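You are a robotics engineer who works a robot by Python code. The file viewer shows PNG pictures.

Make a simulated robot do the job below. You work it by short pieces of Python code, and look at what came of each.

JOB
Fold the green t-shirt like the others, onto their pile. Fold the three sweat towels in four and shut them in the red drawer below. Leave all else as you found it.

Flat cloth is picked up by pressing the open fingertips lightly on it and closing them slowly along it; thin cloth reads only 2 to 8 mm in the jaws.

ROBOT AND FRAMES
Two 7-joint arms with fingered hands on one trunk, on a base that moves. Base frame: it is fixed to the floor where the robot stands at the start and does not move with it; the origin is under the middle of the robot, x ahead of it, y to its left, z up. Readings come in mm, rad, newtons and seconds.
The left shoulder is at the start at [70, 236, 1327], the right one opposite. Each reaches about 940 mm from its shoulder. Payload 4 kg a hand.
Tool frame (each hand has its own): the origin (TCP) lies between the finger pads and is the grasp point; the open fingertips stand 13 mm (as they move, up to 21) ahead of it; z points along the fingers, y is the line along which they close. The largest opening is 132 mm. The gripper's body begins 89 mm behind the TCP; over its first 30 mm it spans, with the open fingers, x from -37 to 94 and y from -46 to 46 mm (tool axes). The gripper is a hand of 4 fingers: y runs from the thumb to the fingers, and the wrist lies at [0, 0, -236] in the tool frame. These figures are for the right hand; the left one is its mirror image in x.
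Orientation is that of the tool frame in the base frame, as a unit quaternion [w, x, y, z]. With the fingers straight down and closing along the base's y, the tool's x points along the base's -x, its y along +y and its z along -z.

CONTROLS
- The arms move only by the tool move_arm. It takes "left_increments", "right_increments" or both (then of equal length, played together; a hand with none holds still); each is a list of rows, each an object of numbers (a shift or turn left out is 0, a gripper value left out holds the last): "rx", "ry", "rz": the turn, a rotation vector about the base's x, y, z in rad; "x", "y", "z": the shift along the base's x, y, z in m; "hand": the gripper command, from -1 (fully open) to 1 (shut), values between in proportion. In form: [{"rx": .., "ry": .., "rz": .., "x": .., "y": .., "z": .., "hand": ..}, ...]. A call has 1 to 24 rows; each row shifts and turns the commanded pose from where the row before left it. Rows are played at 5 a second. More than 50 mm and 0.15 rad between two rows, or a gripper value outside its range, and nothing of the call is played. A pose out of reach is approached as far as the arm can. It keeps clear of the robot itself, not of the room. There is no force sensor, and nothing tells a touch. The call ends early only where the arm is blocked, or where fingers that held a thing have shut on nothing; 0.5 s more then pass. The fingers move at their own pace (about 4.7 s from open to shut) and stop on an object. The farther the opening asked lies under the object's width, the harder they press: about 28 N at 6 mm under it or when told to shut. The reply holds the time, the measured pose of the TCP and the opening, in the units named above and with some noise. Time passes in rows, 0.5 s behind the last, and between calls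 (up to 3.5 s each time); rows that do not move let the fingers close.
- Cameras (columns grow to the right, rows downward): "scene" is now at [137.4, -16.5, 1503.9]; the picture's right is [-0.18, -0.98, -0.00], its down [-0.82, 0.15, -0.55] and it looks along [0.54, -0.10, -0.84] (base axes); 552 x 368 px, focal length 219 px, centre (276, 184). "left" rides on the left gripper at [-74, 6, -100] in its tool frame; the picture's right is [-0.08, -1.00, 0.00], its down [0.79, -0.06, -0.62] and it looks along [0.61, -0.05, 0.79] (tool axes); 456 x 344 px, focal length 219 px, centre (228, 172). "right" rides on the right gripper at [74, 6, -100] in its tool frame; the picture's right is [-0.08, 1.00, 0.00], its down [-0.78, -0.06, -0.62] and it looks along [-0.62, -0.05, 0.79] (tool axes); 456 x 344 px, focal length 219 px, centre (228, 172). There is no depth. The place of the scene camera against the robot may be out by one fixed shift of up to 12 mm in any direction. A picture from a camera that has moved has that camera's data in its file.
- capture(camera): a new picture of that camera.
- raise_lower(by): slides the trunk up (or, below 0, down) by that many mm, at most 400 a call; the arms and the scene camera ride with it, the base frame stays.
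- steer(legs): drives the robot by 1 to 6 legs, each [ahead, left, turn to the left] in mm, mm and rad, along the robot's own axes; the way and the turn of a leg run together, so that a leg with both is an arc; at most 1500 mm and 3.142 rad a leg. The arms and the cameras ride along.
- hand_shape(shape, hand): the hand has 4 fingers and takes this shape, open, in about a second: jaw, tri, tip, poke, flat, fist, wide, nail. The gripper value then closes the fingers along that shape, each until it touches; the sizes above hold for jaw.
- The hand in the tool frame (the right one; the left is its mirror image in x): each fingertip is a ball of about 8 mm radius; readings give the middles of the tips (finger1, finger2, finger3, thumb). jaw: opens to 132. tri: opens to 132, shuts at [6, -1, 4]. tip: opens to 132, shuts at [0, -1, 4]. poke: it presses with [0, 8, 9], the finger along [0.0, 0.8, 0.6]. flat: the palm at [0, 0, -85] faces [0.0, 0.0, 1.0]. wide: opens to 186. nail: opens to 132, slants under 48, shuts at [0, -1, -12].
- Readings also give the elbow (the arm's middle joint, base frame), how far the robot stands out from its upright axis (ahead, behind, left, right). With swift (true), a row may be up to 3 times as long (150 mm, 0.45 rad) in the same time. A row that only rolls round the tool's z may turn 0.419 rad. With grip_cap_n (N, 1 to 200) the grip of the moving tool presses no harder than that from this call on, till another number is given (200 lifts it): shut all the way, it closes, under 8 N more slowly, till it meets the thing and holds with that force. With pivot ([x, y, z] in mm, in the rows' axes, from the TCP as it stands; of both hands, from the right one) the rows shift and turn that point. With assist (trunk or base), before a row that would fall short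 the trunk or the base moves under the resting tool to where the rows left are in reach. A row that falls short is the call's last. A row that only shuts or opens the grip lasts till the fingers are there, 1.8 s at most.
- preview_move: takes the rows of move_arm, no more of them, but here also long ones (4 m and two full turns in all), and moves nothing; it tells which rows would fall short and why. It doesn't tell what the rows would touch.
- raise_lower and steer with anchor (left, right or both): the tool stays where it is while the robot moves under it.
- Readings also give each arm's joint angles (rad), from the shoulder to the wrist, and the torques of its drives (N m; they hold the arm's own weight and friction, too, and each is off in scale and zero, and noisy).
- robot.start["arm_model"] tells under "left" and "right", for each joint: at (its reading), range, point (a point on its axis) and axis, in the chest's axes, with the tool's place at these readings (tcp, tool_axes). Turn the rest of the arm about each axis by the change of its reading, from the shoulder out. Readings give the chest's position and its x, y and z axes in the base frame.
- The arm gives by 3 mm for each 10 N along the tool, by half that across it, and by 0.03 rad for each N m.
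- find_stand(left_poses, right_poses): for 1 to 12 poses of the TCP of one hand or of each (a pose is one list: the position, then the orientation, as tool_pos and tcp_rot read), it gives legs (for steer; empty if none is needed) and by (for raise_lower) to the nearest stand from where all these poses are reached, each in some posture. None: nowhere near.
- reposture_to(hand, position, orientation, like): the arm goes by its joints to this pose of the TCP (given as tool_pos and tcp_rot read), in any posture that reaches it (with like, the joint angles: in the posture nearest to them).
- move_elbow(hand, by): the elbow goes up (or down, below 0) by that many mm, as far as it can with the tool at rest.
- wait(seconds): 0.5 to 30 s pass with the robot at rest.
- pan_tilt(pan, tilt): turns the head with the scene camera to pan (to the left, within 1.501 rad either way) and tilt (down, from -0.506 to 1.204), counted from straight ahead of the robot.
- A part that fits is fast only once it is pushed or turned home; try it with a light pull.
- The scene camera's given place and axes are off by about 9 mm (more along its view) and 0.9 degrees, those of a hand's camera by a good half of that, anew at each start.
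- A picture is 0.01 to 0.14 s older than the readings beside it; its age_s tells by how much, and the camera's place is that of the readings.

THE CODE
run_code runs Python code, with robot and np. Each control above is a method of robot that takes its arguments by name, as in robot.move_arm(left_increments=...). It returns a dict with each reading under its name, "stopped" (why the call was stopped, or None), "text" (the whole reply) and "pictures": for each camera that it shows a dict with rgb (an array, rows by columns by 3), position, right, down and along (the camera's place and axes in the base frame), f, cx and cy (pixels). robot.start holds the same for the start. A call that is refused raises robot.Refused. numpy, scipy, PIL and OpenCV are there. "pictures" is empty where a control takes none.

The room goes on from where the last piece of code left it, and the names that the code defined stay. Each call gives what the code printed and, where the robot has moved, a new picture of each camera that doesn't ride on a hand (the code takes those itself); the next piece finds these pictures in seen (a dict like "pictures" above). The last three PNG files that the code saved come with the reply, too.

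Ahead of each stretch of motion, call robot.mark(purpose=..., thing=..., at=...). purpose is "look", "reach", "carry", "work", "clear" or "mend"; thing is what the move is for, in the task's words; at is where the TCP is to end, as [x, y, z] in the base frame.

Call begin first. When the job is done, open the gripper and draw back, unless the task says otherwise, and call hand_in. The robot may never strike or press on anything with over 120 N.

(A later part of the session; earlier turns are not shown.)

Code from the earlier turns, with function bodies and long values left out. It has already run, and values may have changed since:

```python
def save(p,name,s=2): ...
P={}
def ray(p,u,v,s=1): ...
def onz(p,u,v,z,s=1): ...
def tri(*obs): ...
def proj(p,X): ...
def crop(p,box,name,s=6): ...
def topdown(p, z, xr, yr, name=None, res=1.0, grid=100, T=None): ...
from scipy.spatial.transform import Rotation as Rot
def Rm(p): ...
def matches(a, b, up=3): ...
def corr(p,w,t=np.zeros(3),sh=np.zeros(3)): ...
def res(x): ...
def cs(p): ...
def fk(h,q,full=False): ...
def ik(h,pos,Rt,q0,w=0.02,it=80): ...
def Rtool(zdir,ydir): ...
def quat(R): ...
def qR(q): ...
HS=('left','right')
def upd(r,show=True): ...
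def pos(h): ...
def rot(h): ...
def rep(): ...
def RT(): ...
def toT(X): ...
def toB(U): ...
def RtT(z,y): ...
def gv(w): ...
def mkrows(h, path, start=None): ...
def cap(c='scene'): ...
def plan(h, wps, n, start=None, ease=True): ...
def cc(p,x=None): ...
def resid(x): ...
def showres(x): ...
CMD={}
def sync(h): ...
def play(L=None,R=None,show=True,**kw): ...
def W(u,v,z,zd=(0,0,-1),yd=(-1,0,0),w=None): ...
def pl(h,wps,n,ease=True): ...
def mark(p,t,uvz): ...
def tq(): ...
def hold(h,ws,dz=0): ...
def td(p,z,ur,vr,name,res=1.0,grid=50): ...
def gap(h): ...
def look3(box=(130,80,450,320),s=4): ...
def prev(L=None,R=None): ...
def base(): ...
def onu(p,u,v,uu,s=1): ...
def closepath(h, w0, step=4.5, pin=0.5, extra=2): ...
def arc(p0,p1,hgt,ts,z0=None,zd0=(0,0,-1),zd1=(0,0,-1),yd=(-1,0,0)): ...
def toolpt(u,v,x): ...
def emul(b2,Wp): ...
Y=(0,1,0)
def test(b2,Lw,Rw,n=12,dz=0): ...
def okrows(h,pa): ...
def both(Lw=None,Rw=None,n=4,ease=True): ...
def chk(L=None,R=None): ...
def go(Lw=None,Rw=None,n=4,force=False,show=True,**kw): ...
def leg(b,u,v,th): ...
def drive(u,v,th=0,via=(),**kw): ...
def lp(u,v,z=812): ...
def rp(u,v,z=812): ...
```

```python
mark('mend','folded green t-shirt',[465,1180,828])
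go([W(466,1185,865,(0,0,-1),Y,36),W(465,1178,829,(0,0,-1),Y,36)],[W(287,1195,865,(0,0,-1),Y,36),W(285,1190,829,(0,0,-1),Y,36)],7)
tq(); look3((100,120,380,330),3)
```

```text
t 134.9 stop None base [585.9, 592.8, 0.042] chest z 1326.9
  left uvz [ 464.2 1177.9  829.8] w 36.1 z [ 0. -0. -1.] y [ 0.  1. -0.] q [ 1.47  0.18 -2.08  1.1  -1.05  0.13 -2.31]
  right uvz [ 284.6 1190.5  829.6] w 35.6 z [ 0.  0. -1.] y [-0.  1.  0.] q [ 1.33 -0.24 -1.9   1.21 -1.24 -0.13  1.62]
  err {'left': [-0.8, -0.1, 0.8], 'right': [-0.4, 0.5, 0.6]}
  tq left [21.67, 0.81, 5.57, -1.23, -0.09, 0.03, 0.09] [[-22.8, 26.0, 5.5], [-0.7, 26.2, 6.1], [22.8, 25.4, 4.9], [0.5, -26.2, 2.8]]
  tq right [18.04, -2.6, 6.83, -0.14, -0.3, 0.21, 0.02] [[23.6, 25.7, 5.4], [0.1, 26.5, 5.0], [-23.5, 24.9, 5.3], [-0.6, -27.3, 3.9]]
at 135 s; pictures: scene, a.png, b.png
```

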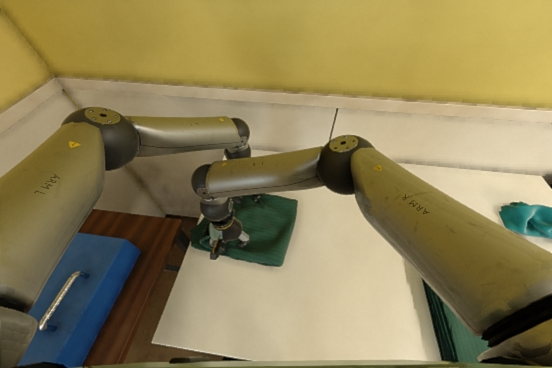

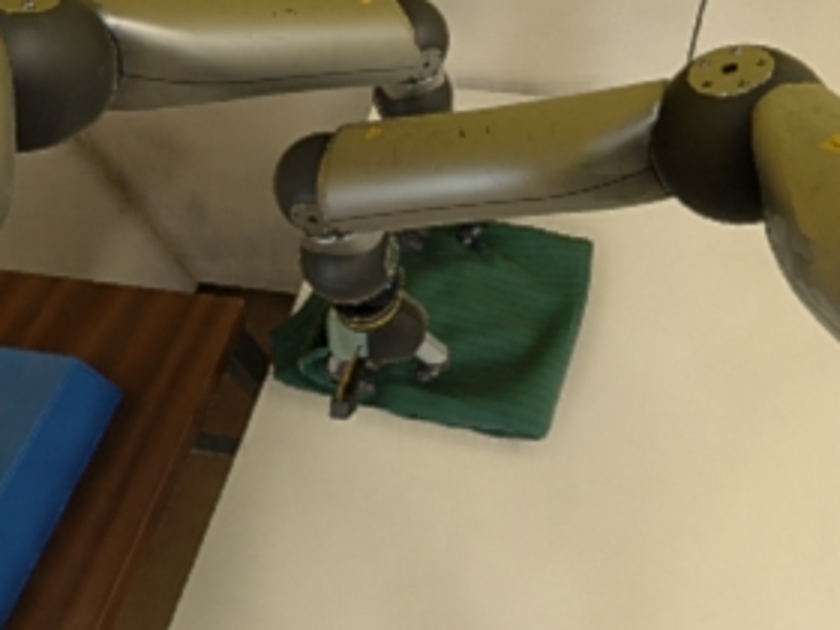

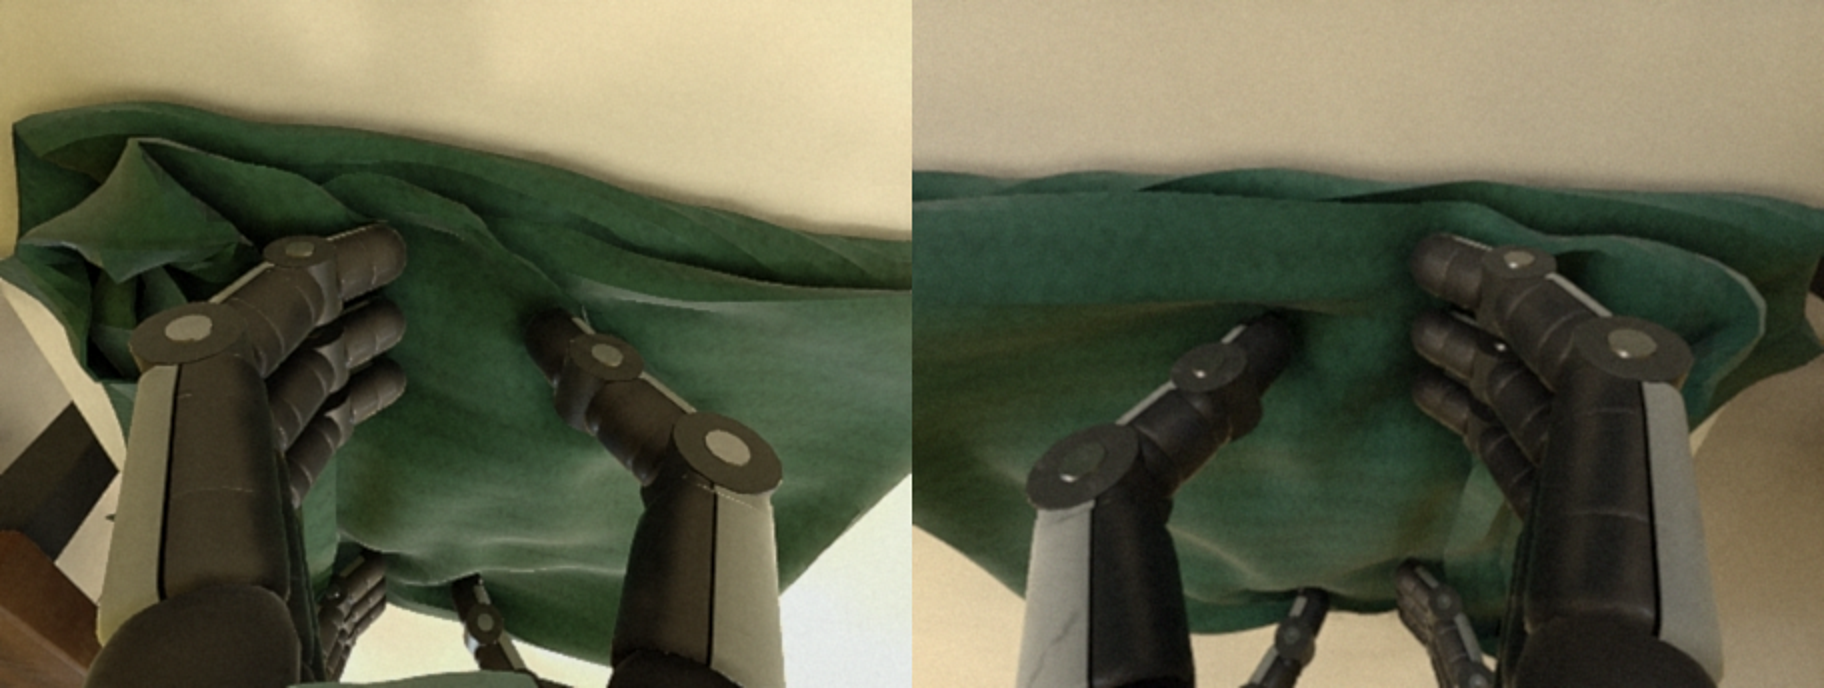

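```python
def rigid(c0,c1,ang,n,dz=0,hs=HS):
    c0=toB(np.r_[c0,0]);c1=toB(np.r_[c1,0]); out={}
    t=np.arange(1,n+1)/n; t=0.5*t+0.5*(3*t**2-2*t**3)
    for h in hs:
        p,R=CMD[h]; o=[]
        for a in t:
            Q=Rot.from_euler('z',ang*a).as_matrix()
            o.append((Q@(p-c0)+c0+(c1-c0)*a+[0,0,dz*a],Q@R,None))
        out[h]=o
    return out
mark('mend','folded green t-shirt',[400,1155,827])
play(hold('left',[None,None],-2.5),hold('right',[None,None],-2.5),show=False)
o=rigid((375,1184),(410,1067),1.78,22)
if chk(o['left'],o['right']):
    play(o['left'],o['right']); look3((100,120,380,330),4)
```

```text
t 140.8 stop None base [585.9, 592.8, 0.042] chest z 1325.7
  left uvz [ 396.6 1155.8  827.8] w 36.1 z [ 0.  0. -1.] y [-0.98 -0.2   0.  ] q [ 1.3   0.33 -1.74  1.37 -1.27 -0.2  -0.49]
  right uvz [421.9 978.9 828.7] w 36.1 z [-0.  0. -1.] y [-0.98 -0.21  0.  ] q [ 1.59  0.22 -2.24  1.46 -0.91  0.09 -0.36]
  err {'left': [-0.6, -0.4, 1.3], 'right': [-1.0, 1.1, 2.2]}
at 141 s; pictures: scene, a.png, b.png
```

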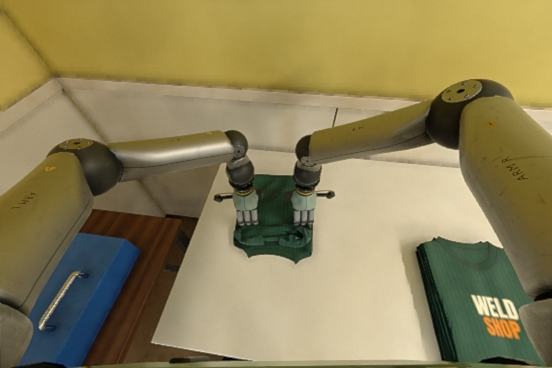

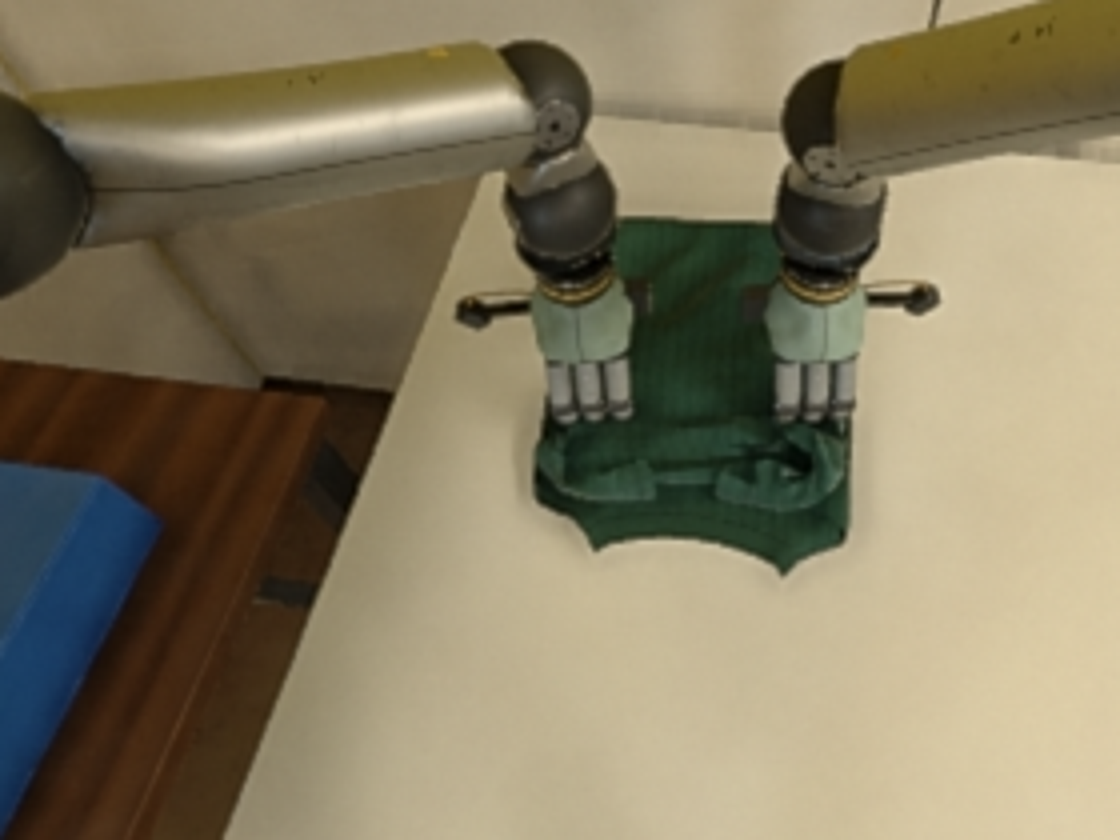

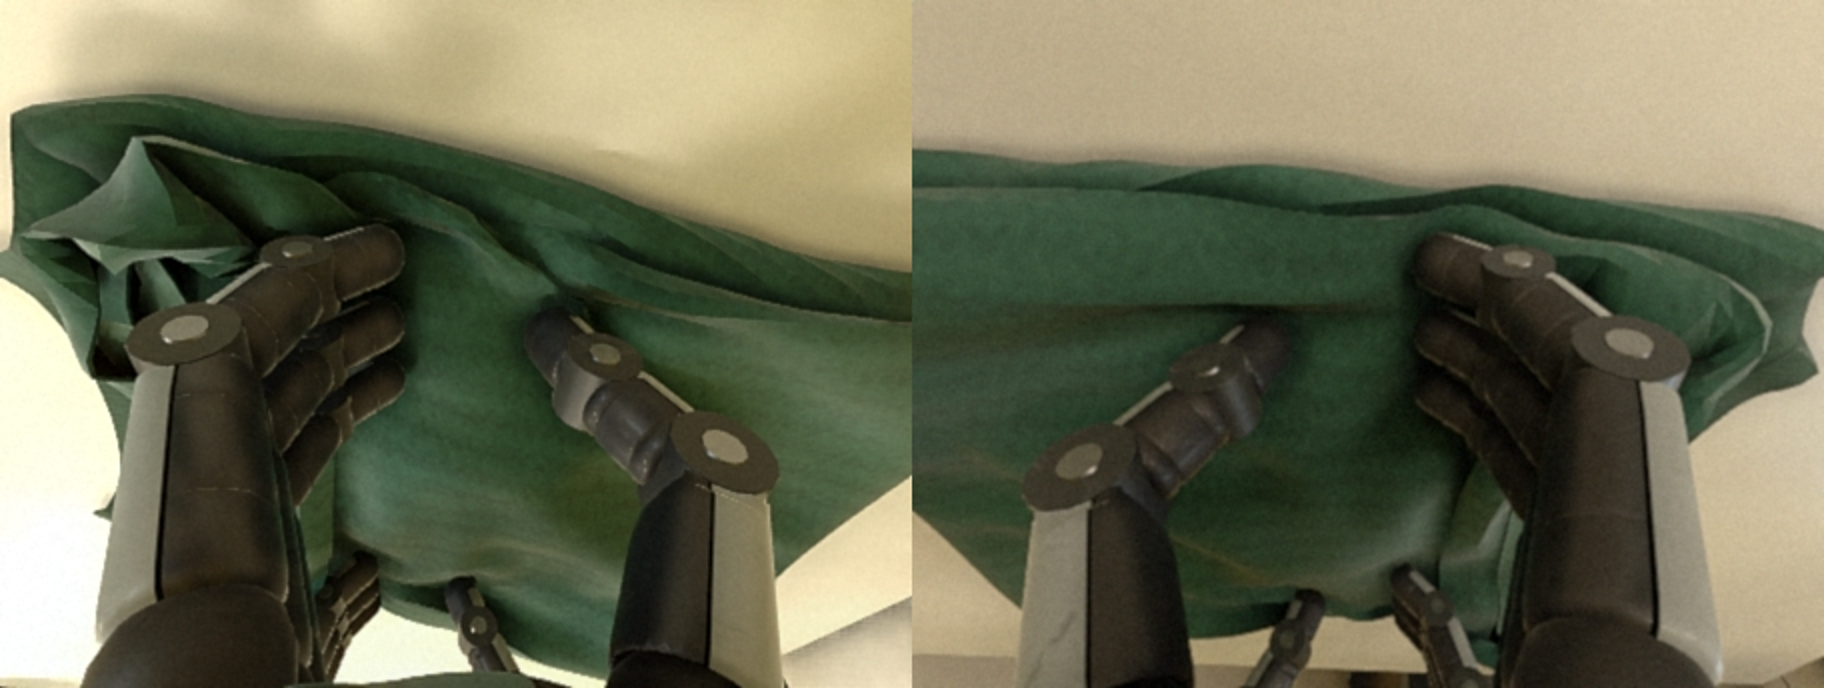

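```python
def spread(h,w0,w1,tilt,step=4.6,press=0):
    p,R=CMD[h]; th=p+R@np.array([0,-(w0/2+9),4])-[0,0,press]
    n=int(np.ceil((w1-w0)/step)); ws=np.linspace(w0,w1,n+1)[1:]; out=[]
    for i,w in enumerate(ws):
        a=min(1,(i+1)/4)*tilt; R2=R@Rot.from_euler('x',-a).as_matrix()
        out.append((th-R2@np.array([0,-(w/2+9),4]),R2,w))
    return out
L=spread('left',36,132,.035,press=1.5);R=spread('right',36,132,.035,press=1)
print([ (toT(x[-1][0]+x[-1][1]@np.array([0,74,5])).round(1),toT(x[-1][0]+x[-1][1]@np.array([0,-75,4])).round(1)) for x in(L,R)])
assert (L[-1][1][:,1][2]>0)
mark('mend','hem of the green t-shirt',list(toT(L[-1][0])))
if chk(L,R): play(L,R); look3((150,140,380,330),5)
```

```text
[(array([ 277.9, 1131. ,  825.2]), array([ 423.6, 1161.9,  821. ])), (array([303.5, 952.4, 825.7]), array([449.2, 983.3, 821.5]))]
t 145.7 stop None base [586.0, 592.8, 0.042] chest z 1325.8
  left uvz [ 349.4 1146.2  828.8] w 131.0 z [-0.03 -0.01 -1.  ] y [-0.98 -0.21  0.03] q [ 1.32  0.38 -1.79  1.55 -1.26 -0.2  -0.35]
  right uvz [376.1 968.  829. ] w 131.0 z [-0.03 -0.01 -1.  ] y [-0.98 -0.21  0.03] q [ 1.59  0.27 -2.22  1.63 -0.93  0.01 -0.28]
  err {'left': [-1.0, -0.2, 1.2], 'right': [0.0, 0.2, 0.9]}
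at 146 s; pictures: scene, a.png, b.png
```

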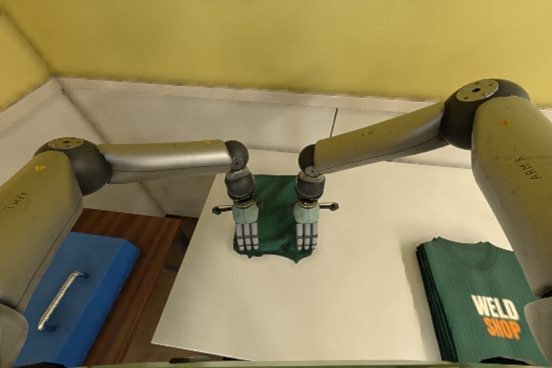

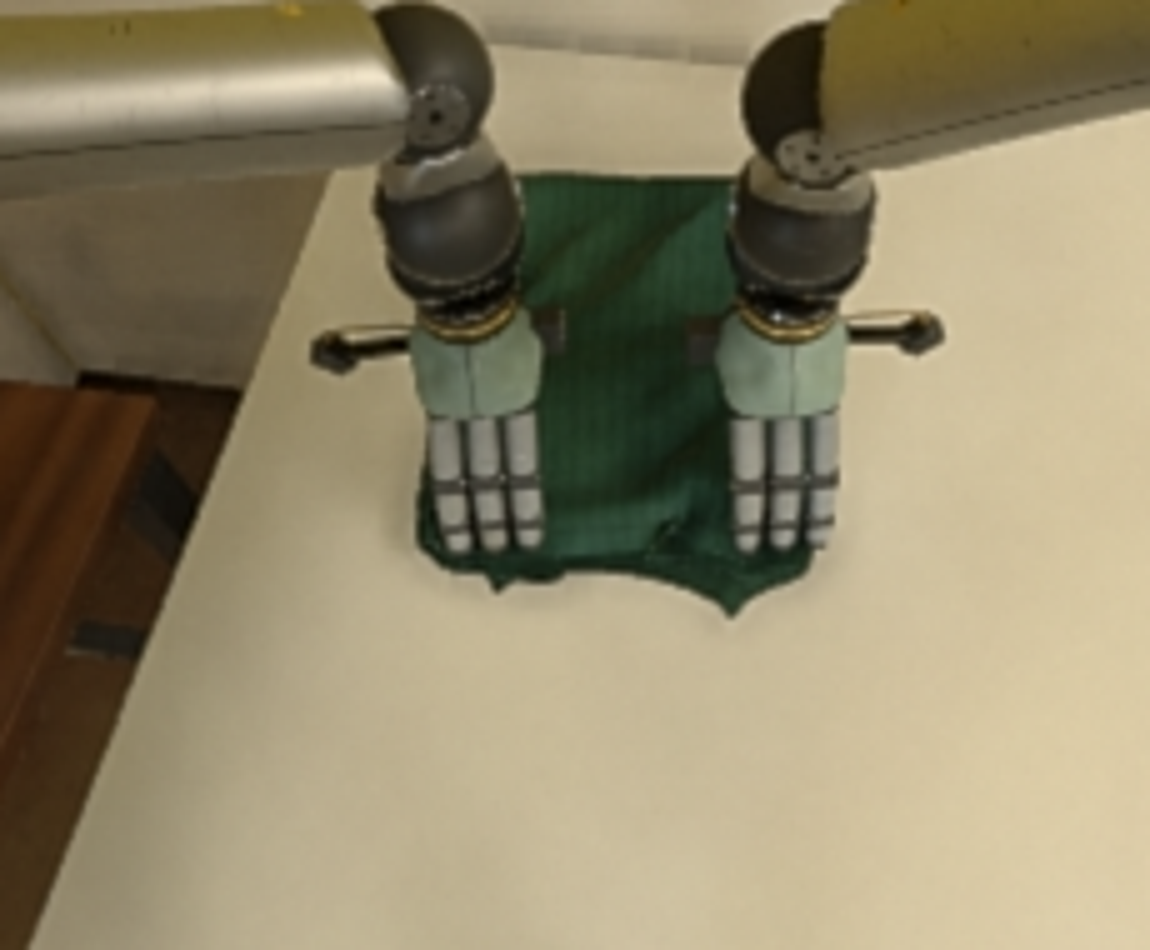

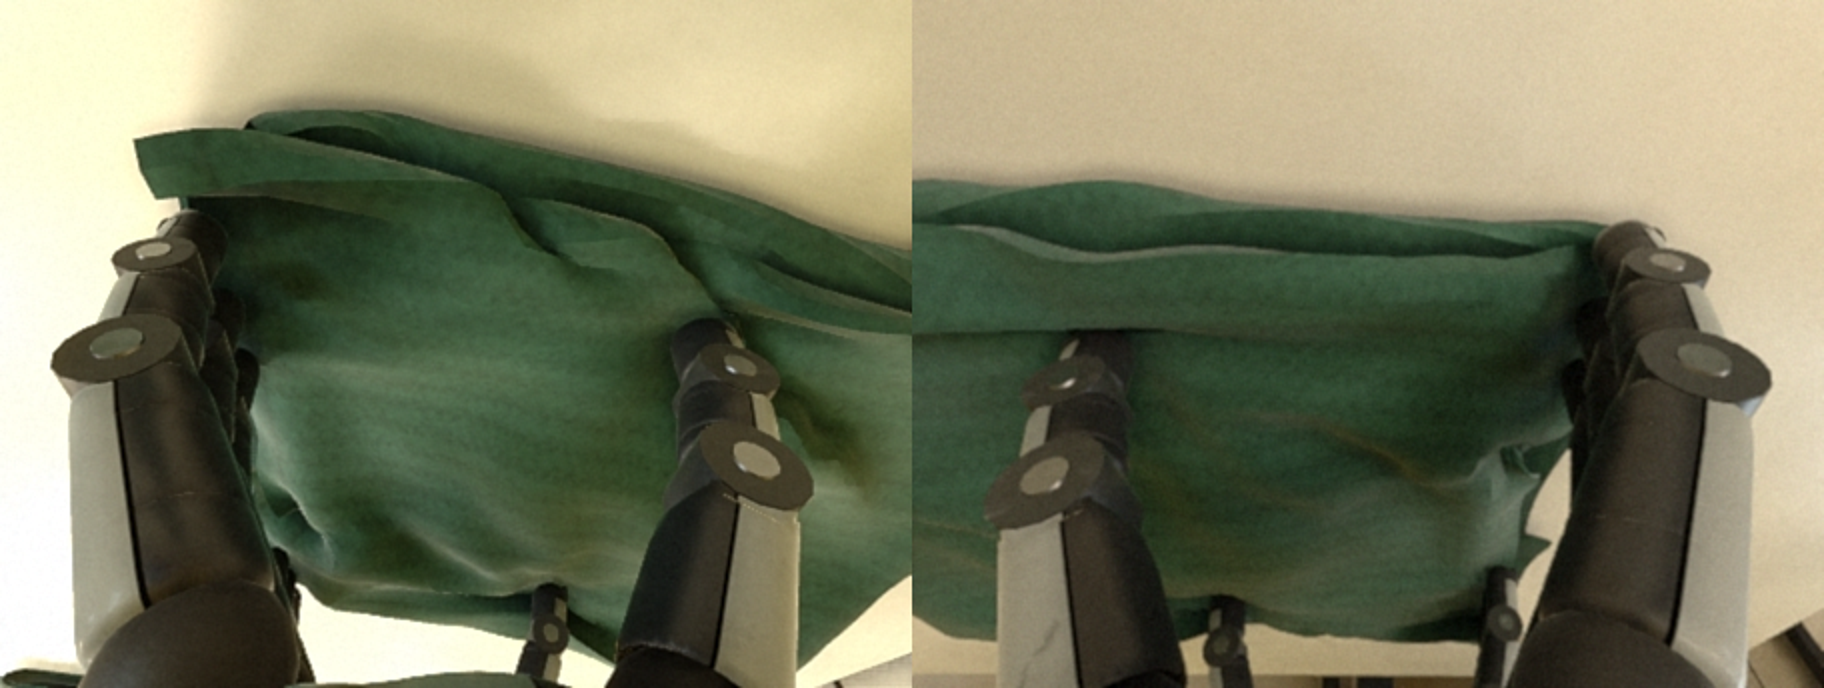

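```python
mark('carry','folded green t-shirt',[15,990,828])
play(hold('left',[None],-2),hold('right',[None],-2),show=False)
drive(-458,900,0)
look3((150,140,400,330),5); td(P['s'],815,(-150,350),(650,1150),'c.png',res=.5)
```

```text
t 149.1 stop None base [243.6, 545.5, -0.115] chest z 1325.6
  left uvz [ 29.4 988.7 827. ] w 131.9 z [-0.03 -0.   -1.  ] y [-1.   -0.06  0.03] q [ 1.32  0.37 -1.79  1.55 -1.26 -0.2  -0.35]
  right uvz [ 29.3 809.  827.9] w 131.0 z [-0.02 -0.   -1.  ] y [-1.   -0.06  0.02] q [ 1.59  0.27 -2.22  1.63 -0.93  0.   -0.28]
  base uv [-453.862  899.762   -0.004]
at 149 s; pictures: scene, a.png, b.png, c.png
```

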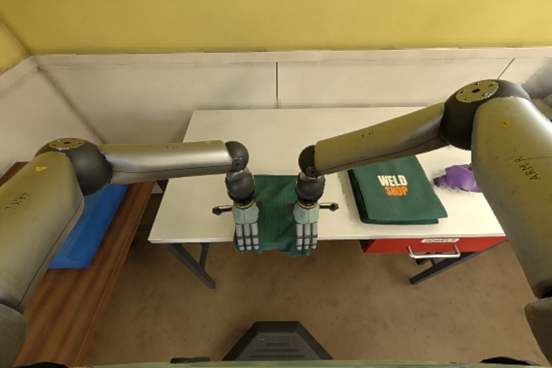

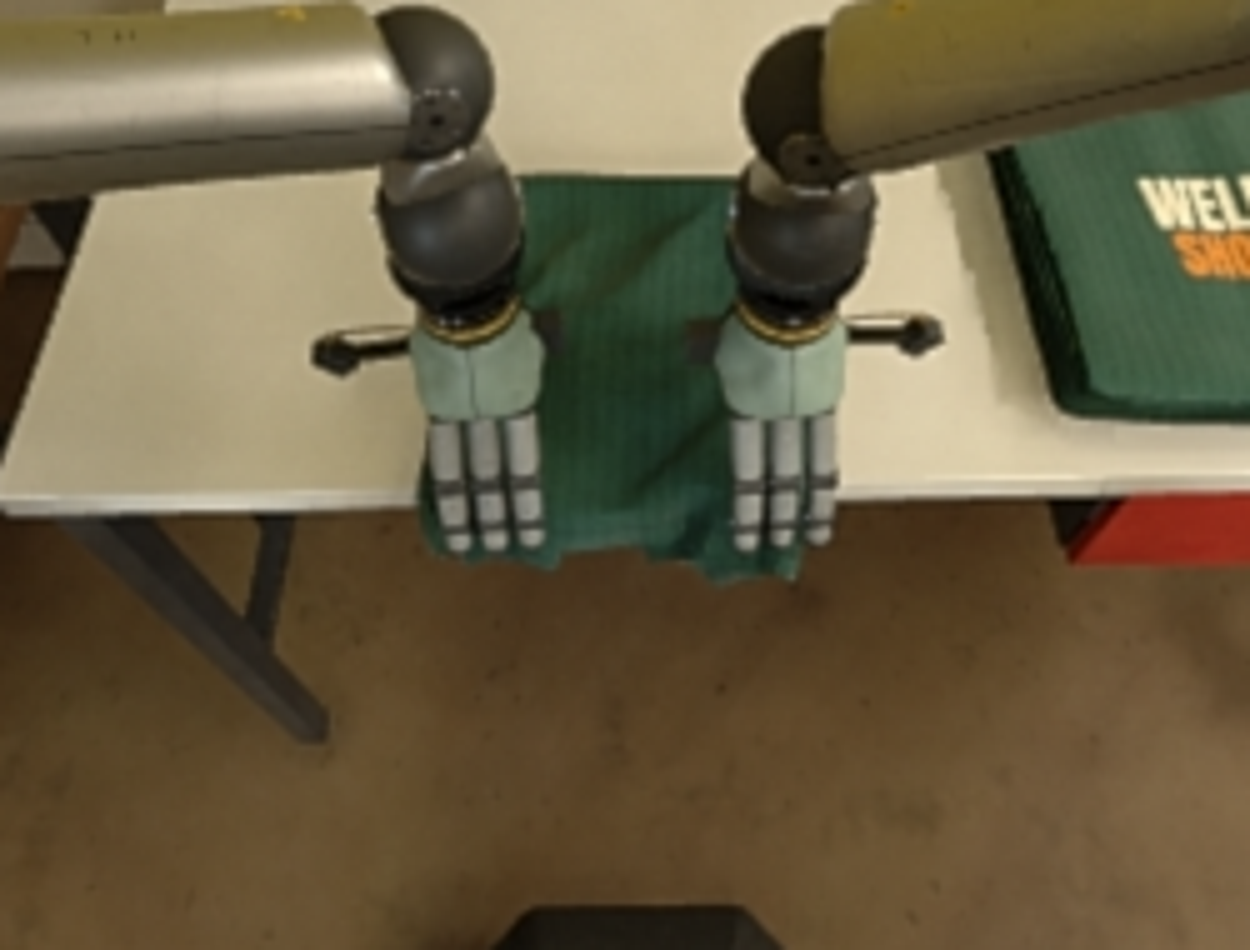

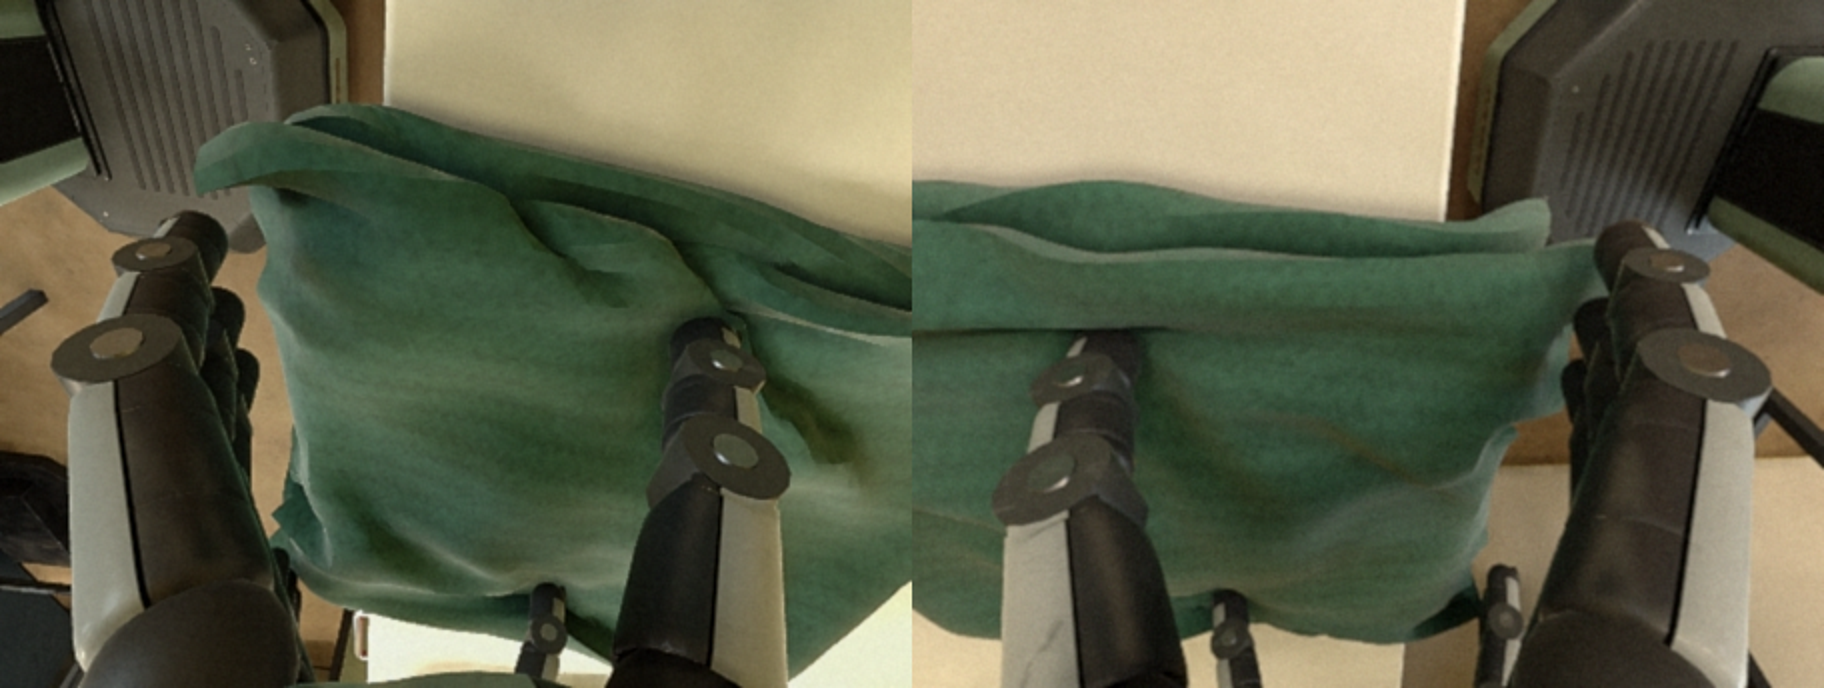

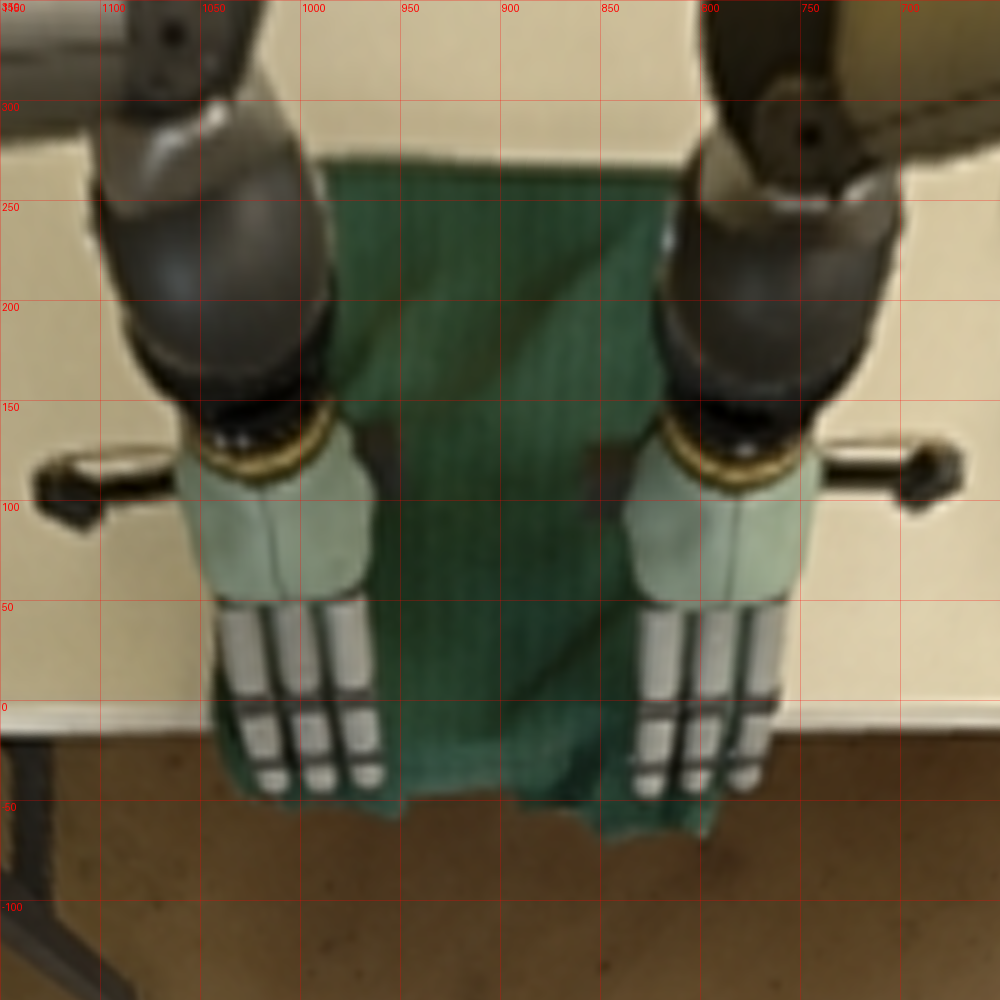

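```python
th=np.radians(55); zc=(np.sin(th),0,-np.cos(th)); yc=(-np.cos(th),0,-np.sin(th))
def tilt(deg): a=np.radians(deg); return dict(zd=(np.sin(a),0,-np.cos(a)),yd=(-np.cos(a),0,-np.sin(a)))
mark('reach','folded green t-shirt',[-60,997,800])
go([W(15,991,852,w=124,**tilt(5)),W(-50,996,850,w=120,**tilt(30)),W(-68,997,800,w=120,**tilt(55))],[W(15,811,852,w=124,**tilt(5)),W(-50,815,850,w=120,**tilt(30)),W(-68,816,800,w=120,**tilt(55))],12)
look3((150,140,400,330),5)
```

```text
['left hand would fall short: row 9, 10, 11, 12 (row 9: joint 3, 5 at its end (1 is at the shoulder); short by 5.0 mm and 0.035 rad; another posture of the arm reaches the last pose; with assist the robot looks for a place from which the rows are in reach)', 'right hand would fall short: row 9, 10, 11, 12 (row 9: joint 3, 5 at its end (1 is at the shoulder); short by 4.0 mm and 0.035 rad; another posture of the arm reaches the last pose; with assist the robot looks for a place from which the rows are in reach)']
at 149 s; pictures: scene, a.png, b.png
```

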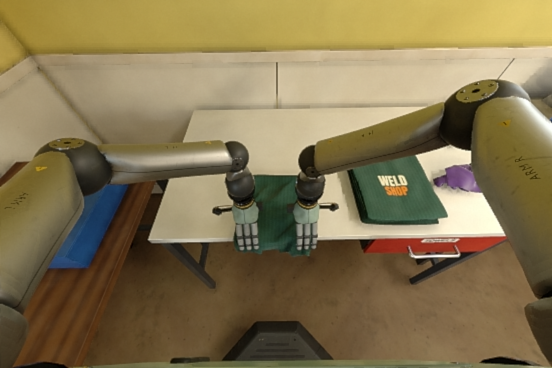

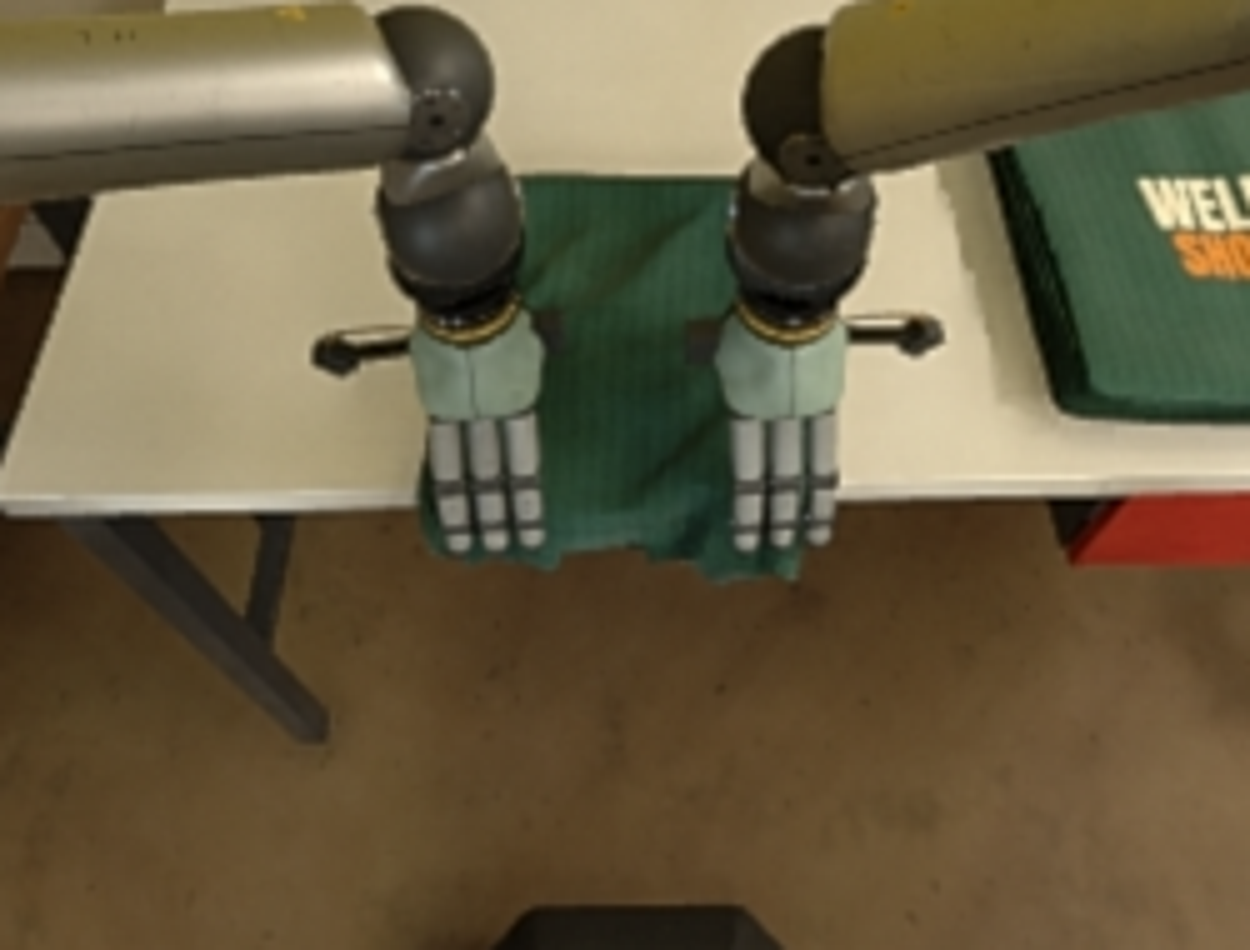

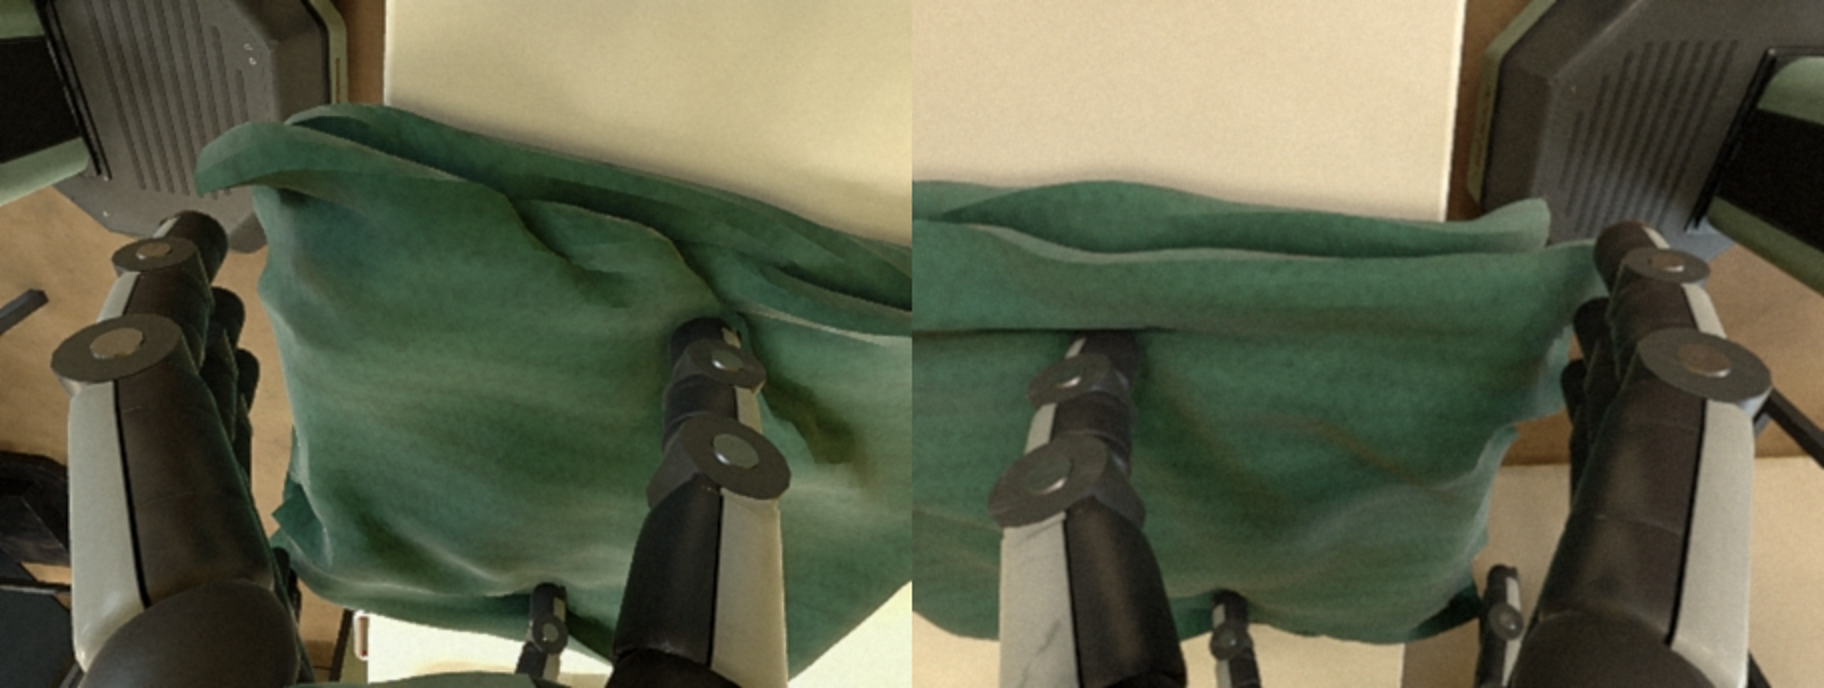

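```python
def tl(deg,yaw=0):
    a=np.radians(deg); Q=Rot.from_euler('z',np.radians(yaw)).as_matrix()
    return dict(zd=Q@[np.sin(a),0,-np.cos(a)],yd=Q@[-np.cos(a),0,-np.sin(a)])
for back in(0,100):
  for T_,Yw in[(55,0),(45,0),(55,15),(45,15),(55,25),(45,25)]:
    wl=[W(15+back,991,852,w=124,**tl(5)),W(-50+back,996,850,**tl(30,-Yw/2)),W(-68+back,997,800,**tl(T_,-Yw)),W(10+back,997,795,**tl(T_,-Yw)),W(-13+back,997,815,**tl(T_,-Yw))]
    wr=[W(15+back,811,852,w=124,**tl(5)),W(-50+back,815,850,**tl(30,Yw/2)),W(-68+back,816,800,**tl(T_,Yw)),W(10+back,816,795,**tl(T_,Yw)),W(-13+back,816,815,**tl(T_,Yw))]
    print(back,T_,Yw,end=' '); print(chk(*both(wl,wr,16)))
```

```text
0 55 0 ['left hand would fall short: row 9, 10, 11 (row 9: the arm would meet the other arm; short by 15.0 mm and 0.105 rad; another posture of the arm reaches the last pose; with assist the robot looks for a place from which the rows are in reach)', 'right hand would fall short: row 10, 11 (row 10: joint 3, 5 at its end (1 is at the shoulder); short by 16.0 mm and 0.105 rad; another posture of the arm reaches the last pose; with assist the robot looks for a place from which the rows are in reach)']
False
0 45 0 ['left hand would fall short: row 10, 11 (row 10: the arm would meet the other arm; short by 24.0 mm and 0.087 rad; another posture of the arm reaches the last pose; with assist the robot looks for a place from which the rows are in reach)', 'right hand would fall short: row 11 (row 11: joint 3, 5 at its end (1 is at the shoulder); short by 9.0 mm and 0.07 rad; another posture of the arm reaches the last pose; with assist the robot looks for a place from which the rows are in reach)']
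False
0 55 15 ['left hand would fall short: row 13, 14 (row 13: joint 3, 5 at its end (1 is at the shoulder); short by 31.0 mm and 0.017 rad; another posture of the arm reaches the last pose; with assist the robot looks for a place from which the rows are in reach)', 'right hand would fall short: row 13, 14 (row 13: joint 3, 5 at its end (1 is at the shoulder); short by 31.0 mm and 0.0 rad; another posture of the arm reaches the last pose; with assist the robot looks for a place from which the rows are in reach)']
False
0 45 15 ['left hand would fall short: row 10 (row 10: joint 3 at its end (1 is at the shoulder); short by 5.0 mm and 0.017 rad; another posture of the arm reaches the last pose; with assist the robot looks for a place from which the rows are in reach)', 'right hand would fall short: row 11 (row 11: joint 3 at its end (1 is at the shoulder); short by 13.0 mm and 0.087 rad; another posture of the arm reaches the last pose; with assist the robot looks for a place from which the rows are in reach)']
False
0 55 25 ['left hand would fall short: row 9 (row 9: joint 3 at its end (1 is at the shoulder); short by 5.0 mm and 0.035 rad; another posture of the arm reaches the last pose; with assist the robot looks for a place from which the rows are in reach)', 'right hand would fall short: row 9 (row 9: joint 3 at its end (1 is at the shoulder); short by 6.0 mm and 0.035 rad; another posture of the arm reaches the last pose; with assist the robot looks for a place from which the rows are in reach)']
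False
0 45 25 True
100 55 0 True
100 45 0 True
100 55 15 True
100 45 15 True
100 55 25 True
100 45 25 True
at 150 s; pictures: scene
```

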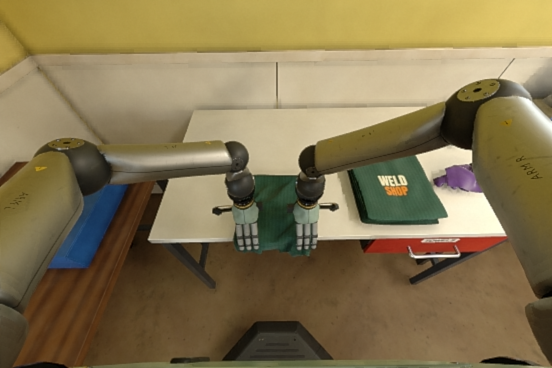

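```python
mark('reach','folded green t-shirt',[-68,997,800])
go([W(26,990,858,w=120,**tl(0))],[W(26,811,858,w=120,**tl(0))],3,show=False)
b=base(); drive(b[0]-105,b[1],0)
go([W(-72,996,830,w=120,**tl(35)),W(-62,997,798,w=120,**tl(58))],[W(-72,815,830,w=120,**tl(35)),W(-62,816,798,w=120,**tl(58))],10)
look3((150,140,400,330),5)
```

```text
t 153.0 stop None base [135.5, 555.5, -0.111] chest z 1325.3
  left uvz [-78.9 991.8 858.1] w 118.2 z [ 0.  0. -1.] y [-1. -0. -0.] q [ 1.41  0.4  -1.84  1.67 -1.25 -0.18 -0.31]
  right uvz [-78.  812.7 857.7] w 118.4 z [-0.  0. -1.] y [-1. -0.  0.] q [ 1.61  0.32 -2.13  1.7  -1.02 -0.04 -0.21]
  base uv [-562.404  897.726    0.   ]
t 155.5 stop None base [135.7, 555.5, -0.111] chest z 1325.3
  left uvz [-62.3 997.3 798. ] w 117.9 z [ 0.85  0.   -0.53] y [-0.53 -0.   -0.85] q [ 1.31  0.17 -2.53  1.81 -0.43 -1.47 -0.2 ]
  right uvz [-61.8 815.6 798. ] w 118.4 z [ 0.85 -0.   -0.53] y [-0.53 -0.   -0.85] q [ 1.29  0.14 -2.46  1.78 -0.68 -1.46 -0.01]
  err {'left': [-0.3, 0.3, 0.0], 'right': [0.2, -0.4, 0.0]}
at 155 s; pictures: scene, a.png, b.png
```

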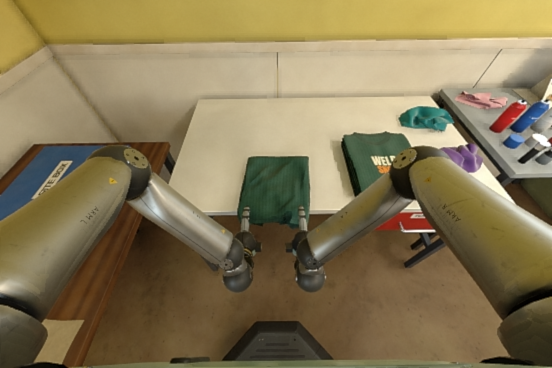

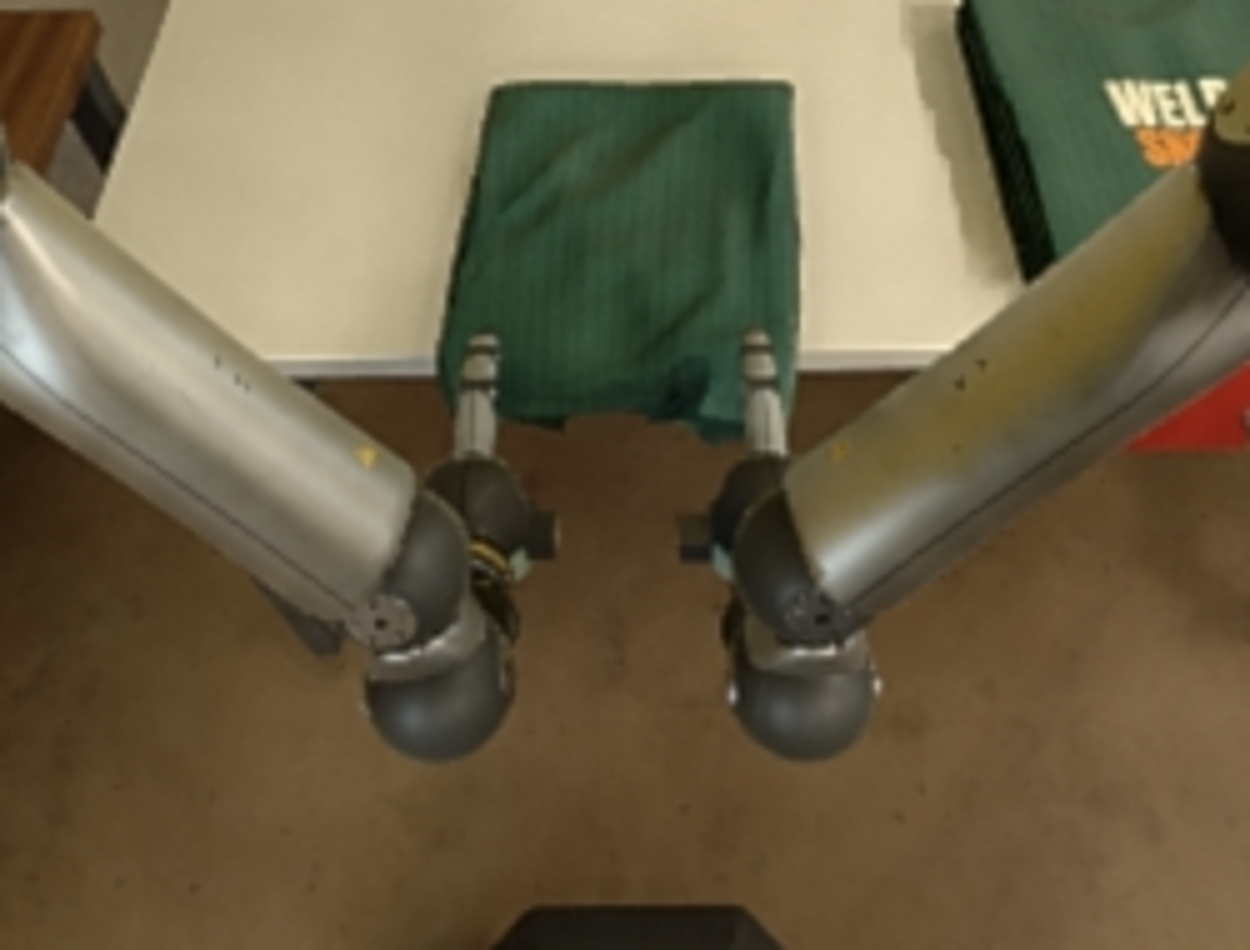

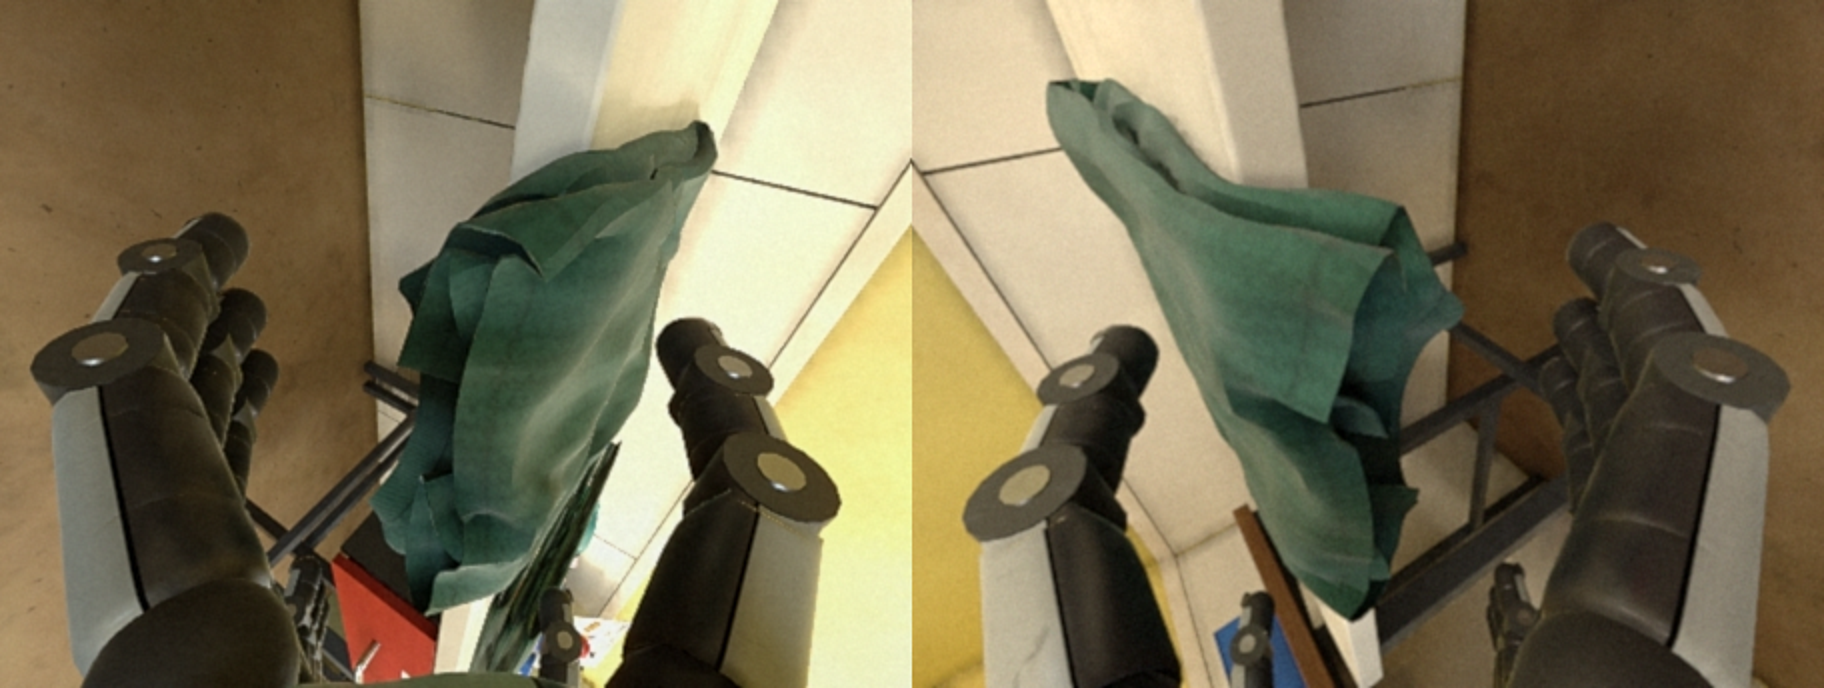

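```python
def st(l,r):
    X,e=tri((cc(P['l']),l[0],l[1],2),(cc(P['r']),r[0]-912,r[1],2)); return toT(X).round(0),e
def onv(p,u,v,vv,s=2):
    o,d=ray(cc(p),u,v,s); o=toT(o); d=RT().T@d; return (o+d*(vv-o[1])/d[1]).round(0)
print('R neck',st((375,505),(1463,312)),'hemR',st((428,613),(1395,250)),'L flap?',st((400,365),(1418,490)))
print('L neck',onv(P['l'],400,283,985),'L shoulder',onv(P['l'],455,228,1030),'R shoulder',onv(P['r'],1403-912,207,778))
print('table edge top',onv(P['l'],592,145,1050),onv(P['r'],1232-912,180,765),'bottom',onv(P['l'],513,180,1045),onv(P['r'],1308-912,185,765))
for h,k,uv in(('l','l',(605,60)),('r','r',(1212-912,60))):
    print(toT(onz(cc(P[k]),*uv,804.5,2)).round(0))
td(P['s'],815,(-150,350),(650,1150),'c.png',res=.5)
```

```text
R neck (array([-45., 832., 742.]), [1.5, 1.5]) hemR (array([-62., 785., 790.]), [6.1, 6.1]) L flap? (array([-37., 946., 756.]), [0.2, 0.2])
L neck [-34. 985. 753.] L shoulder [ -65. 1030.  794.] R shoulder [-57. 778. 777.]
table edge top [ -42. 1050.  815.] [-45. 765. 816.] bottom [ -65. 1045.  807.] [-61. 765. 804.]
[ -13. 1065.  804.]
[-13. 744. 804.]
at 155 s; pictures: c.png
```

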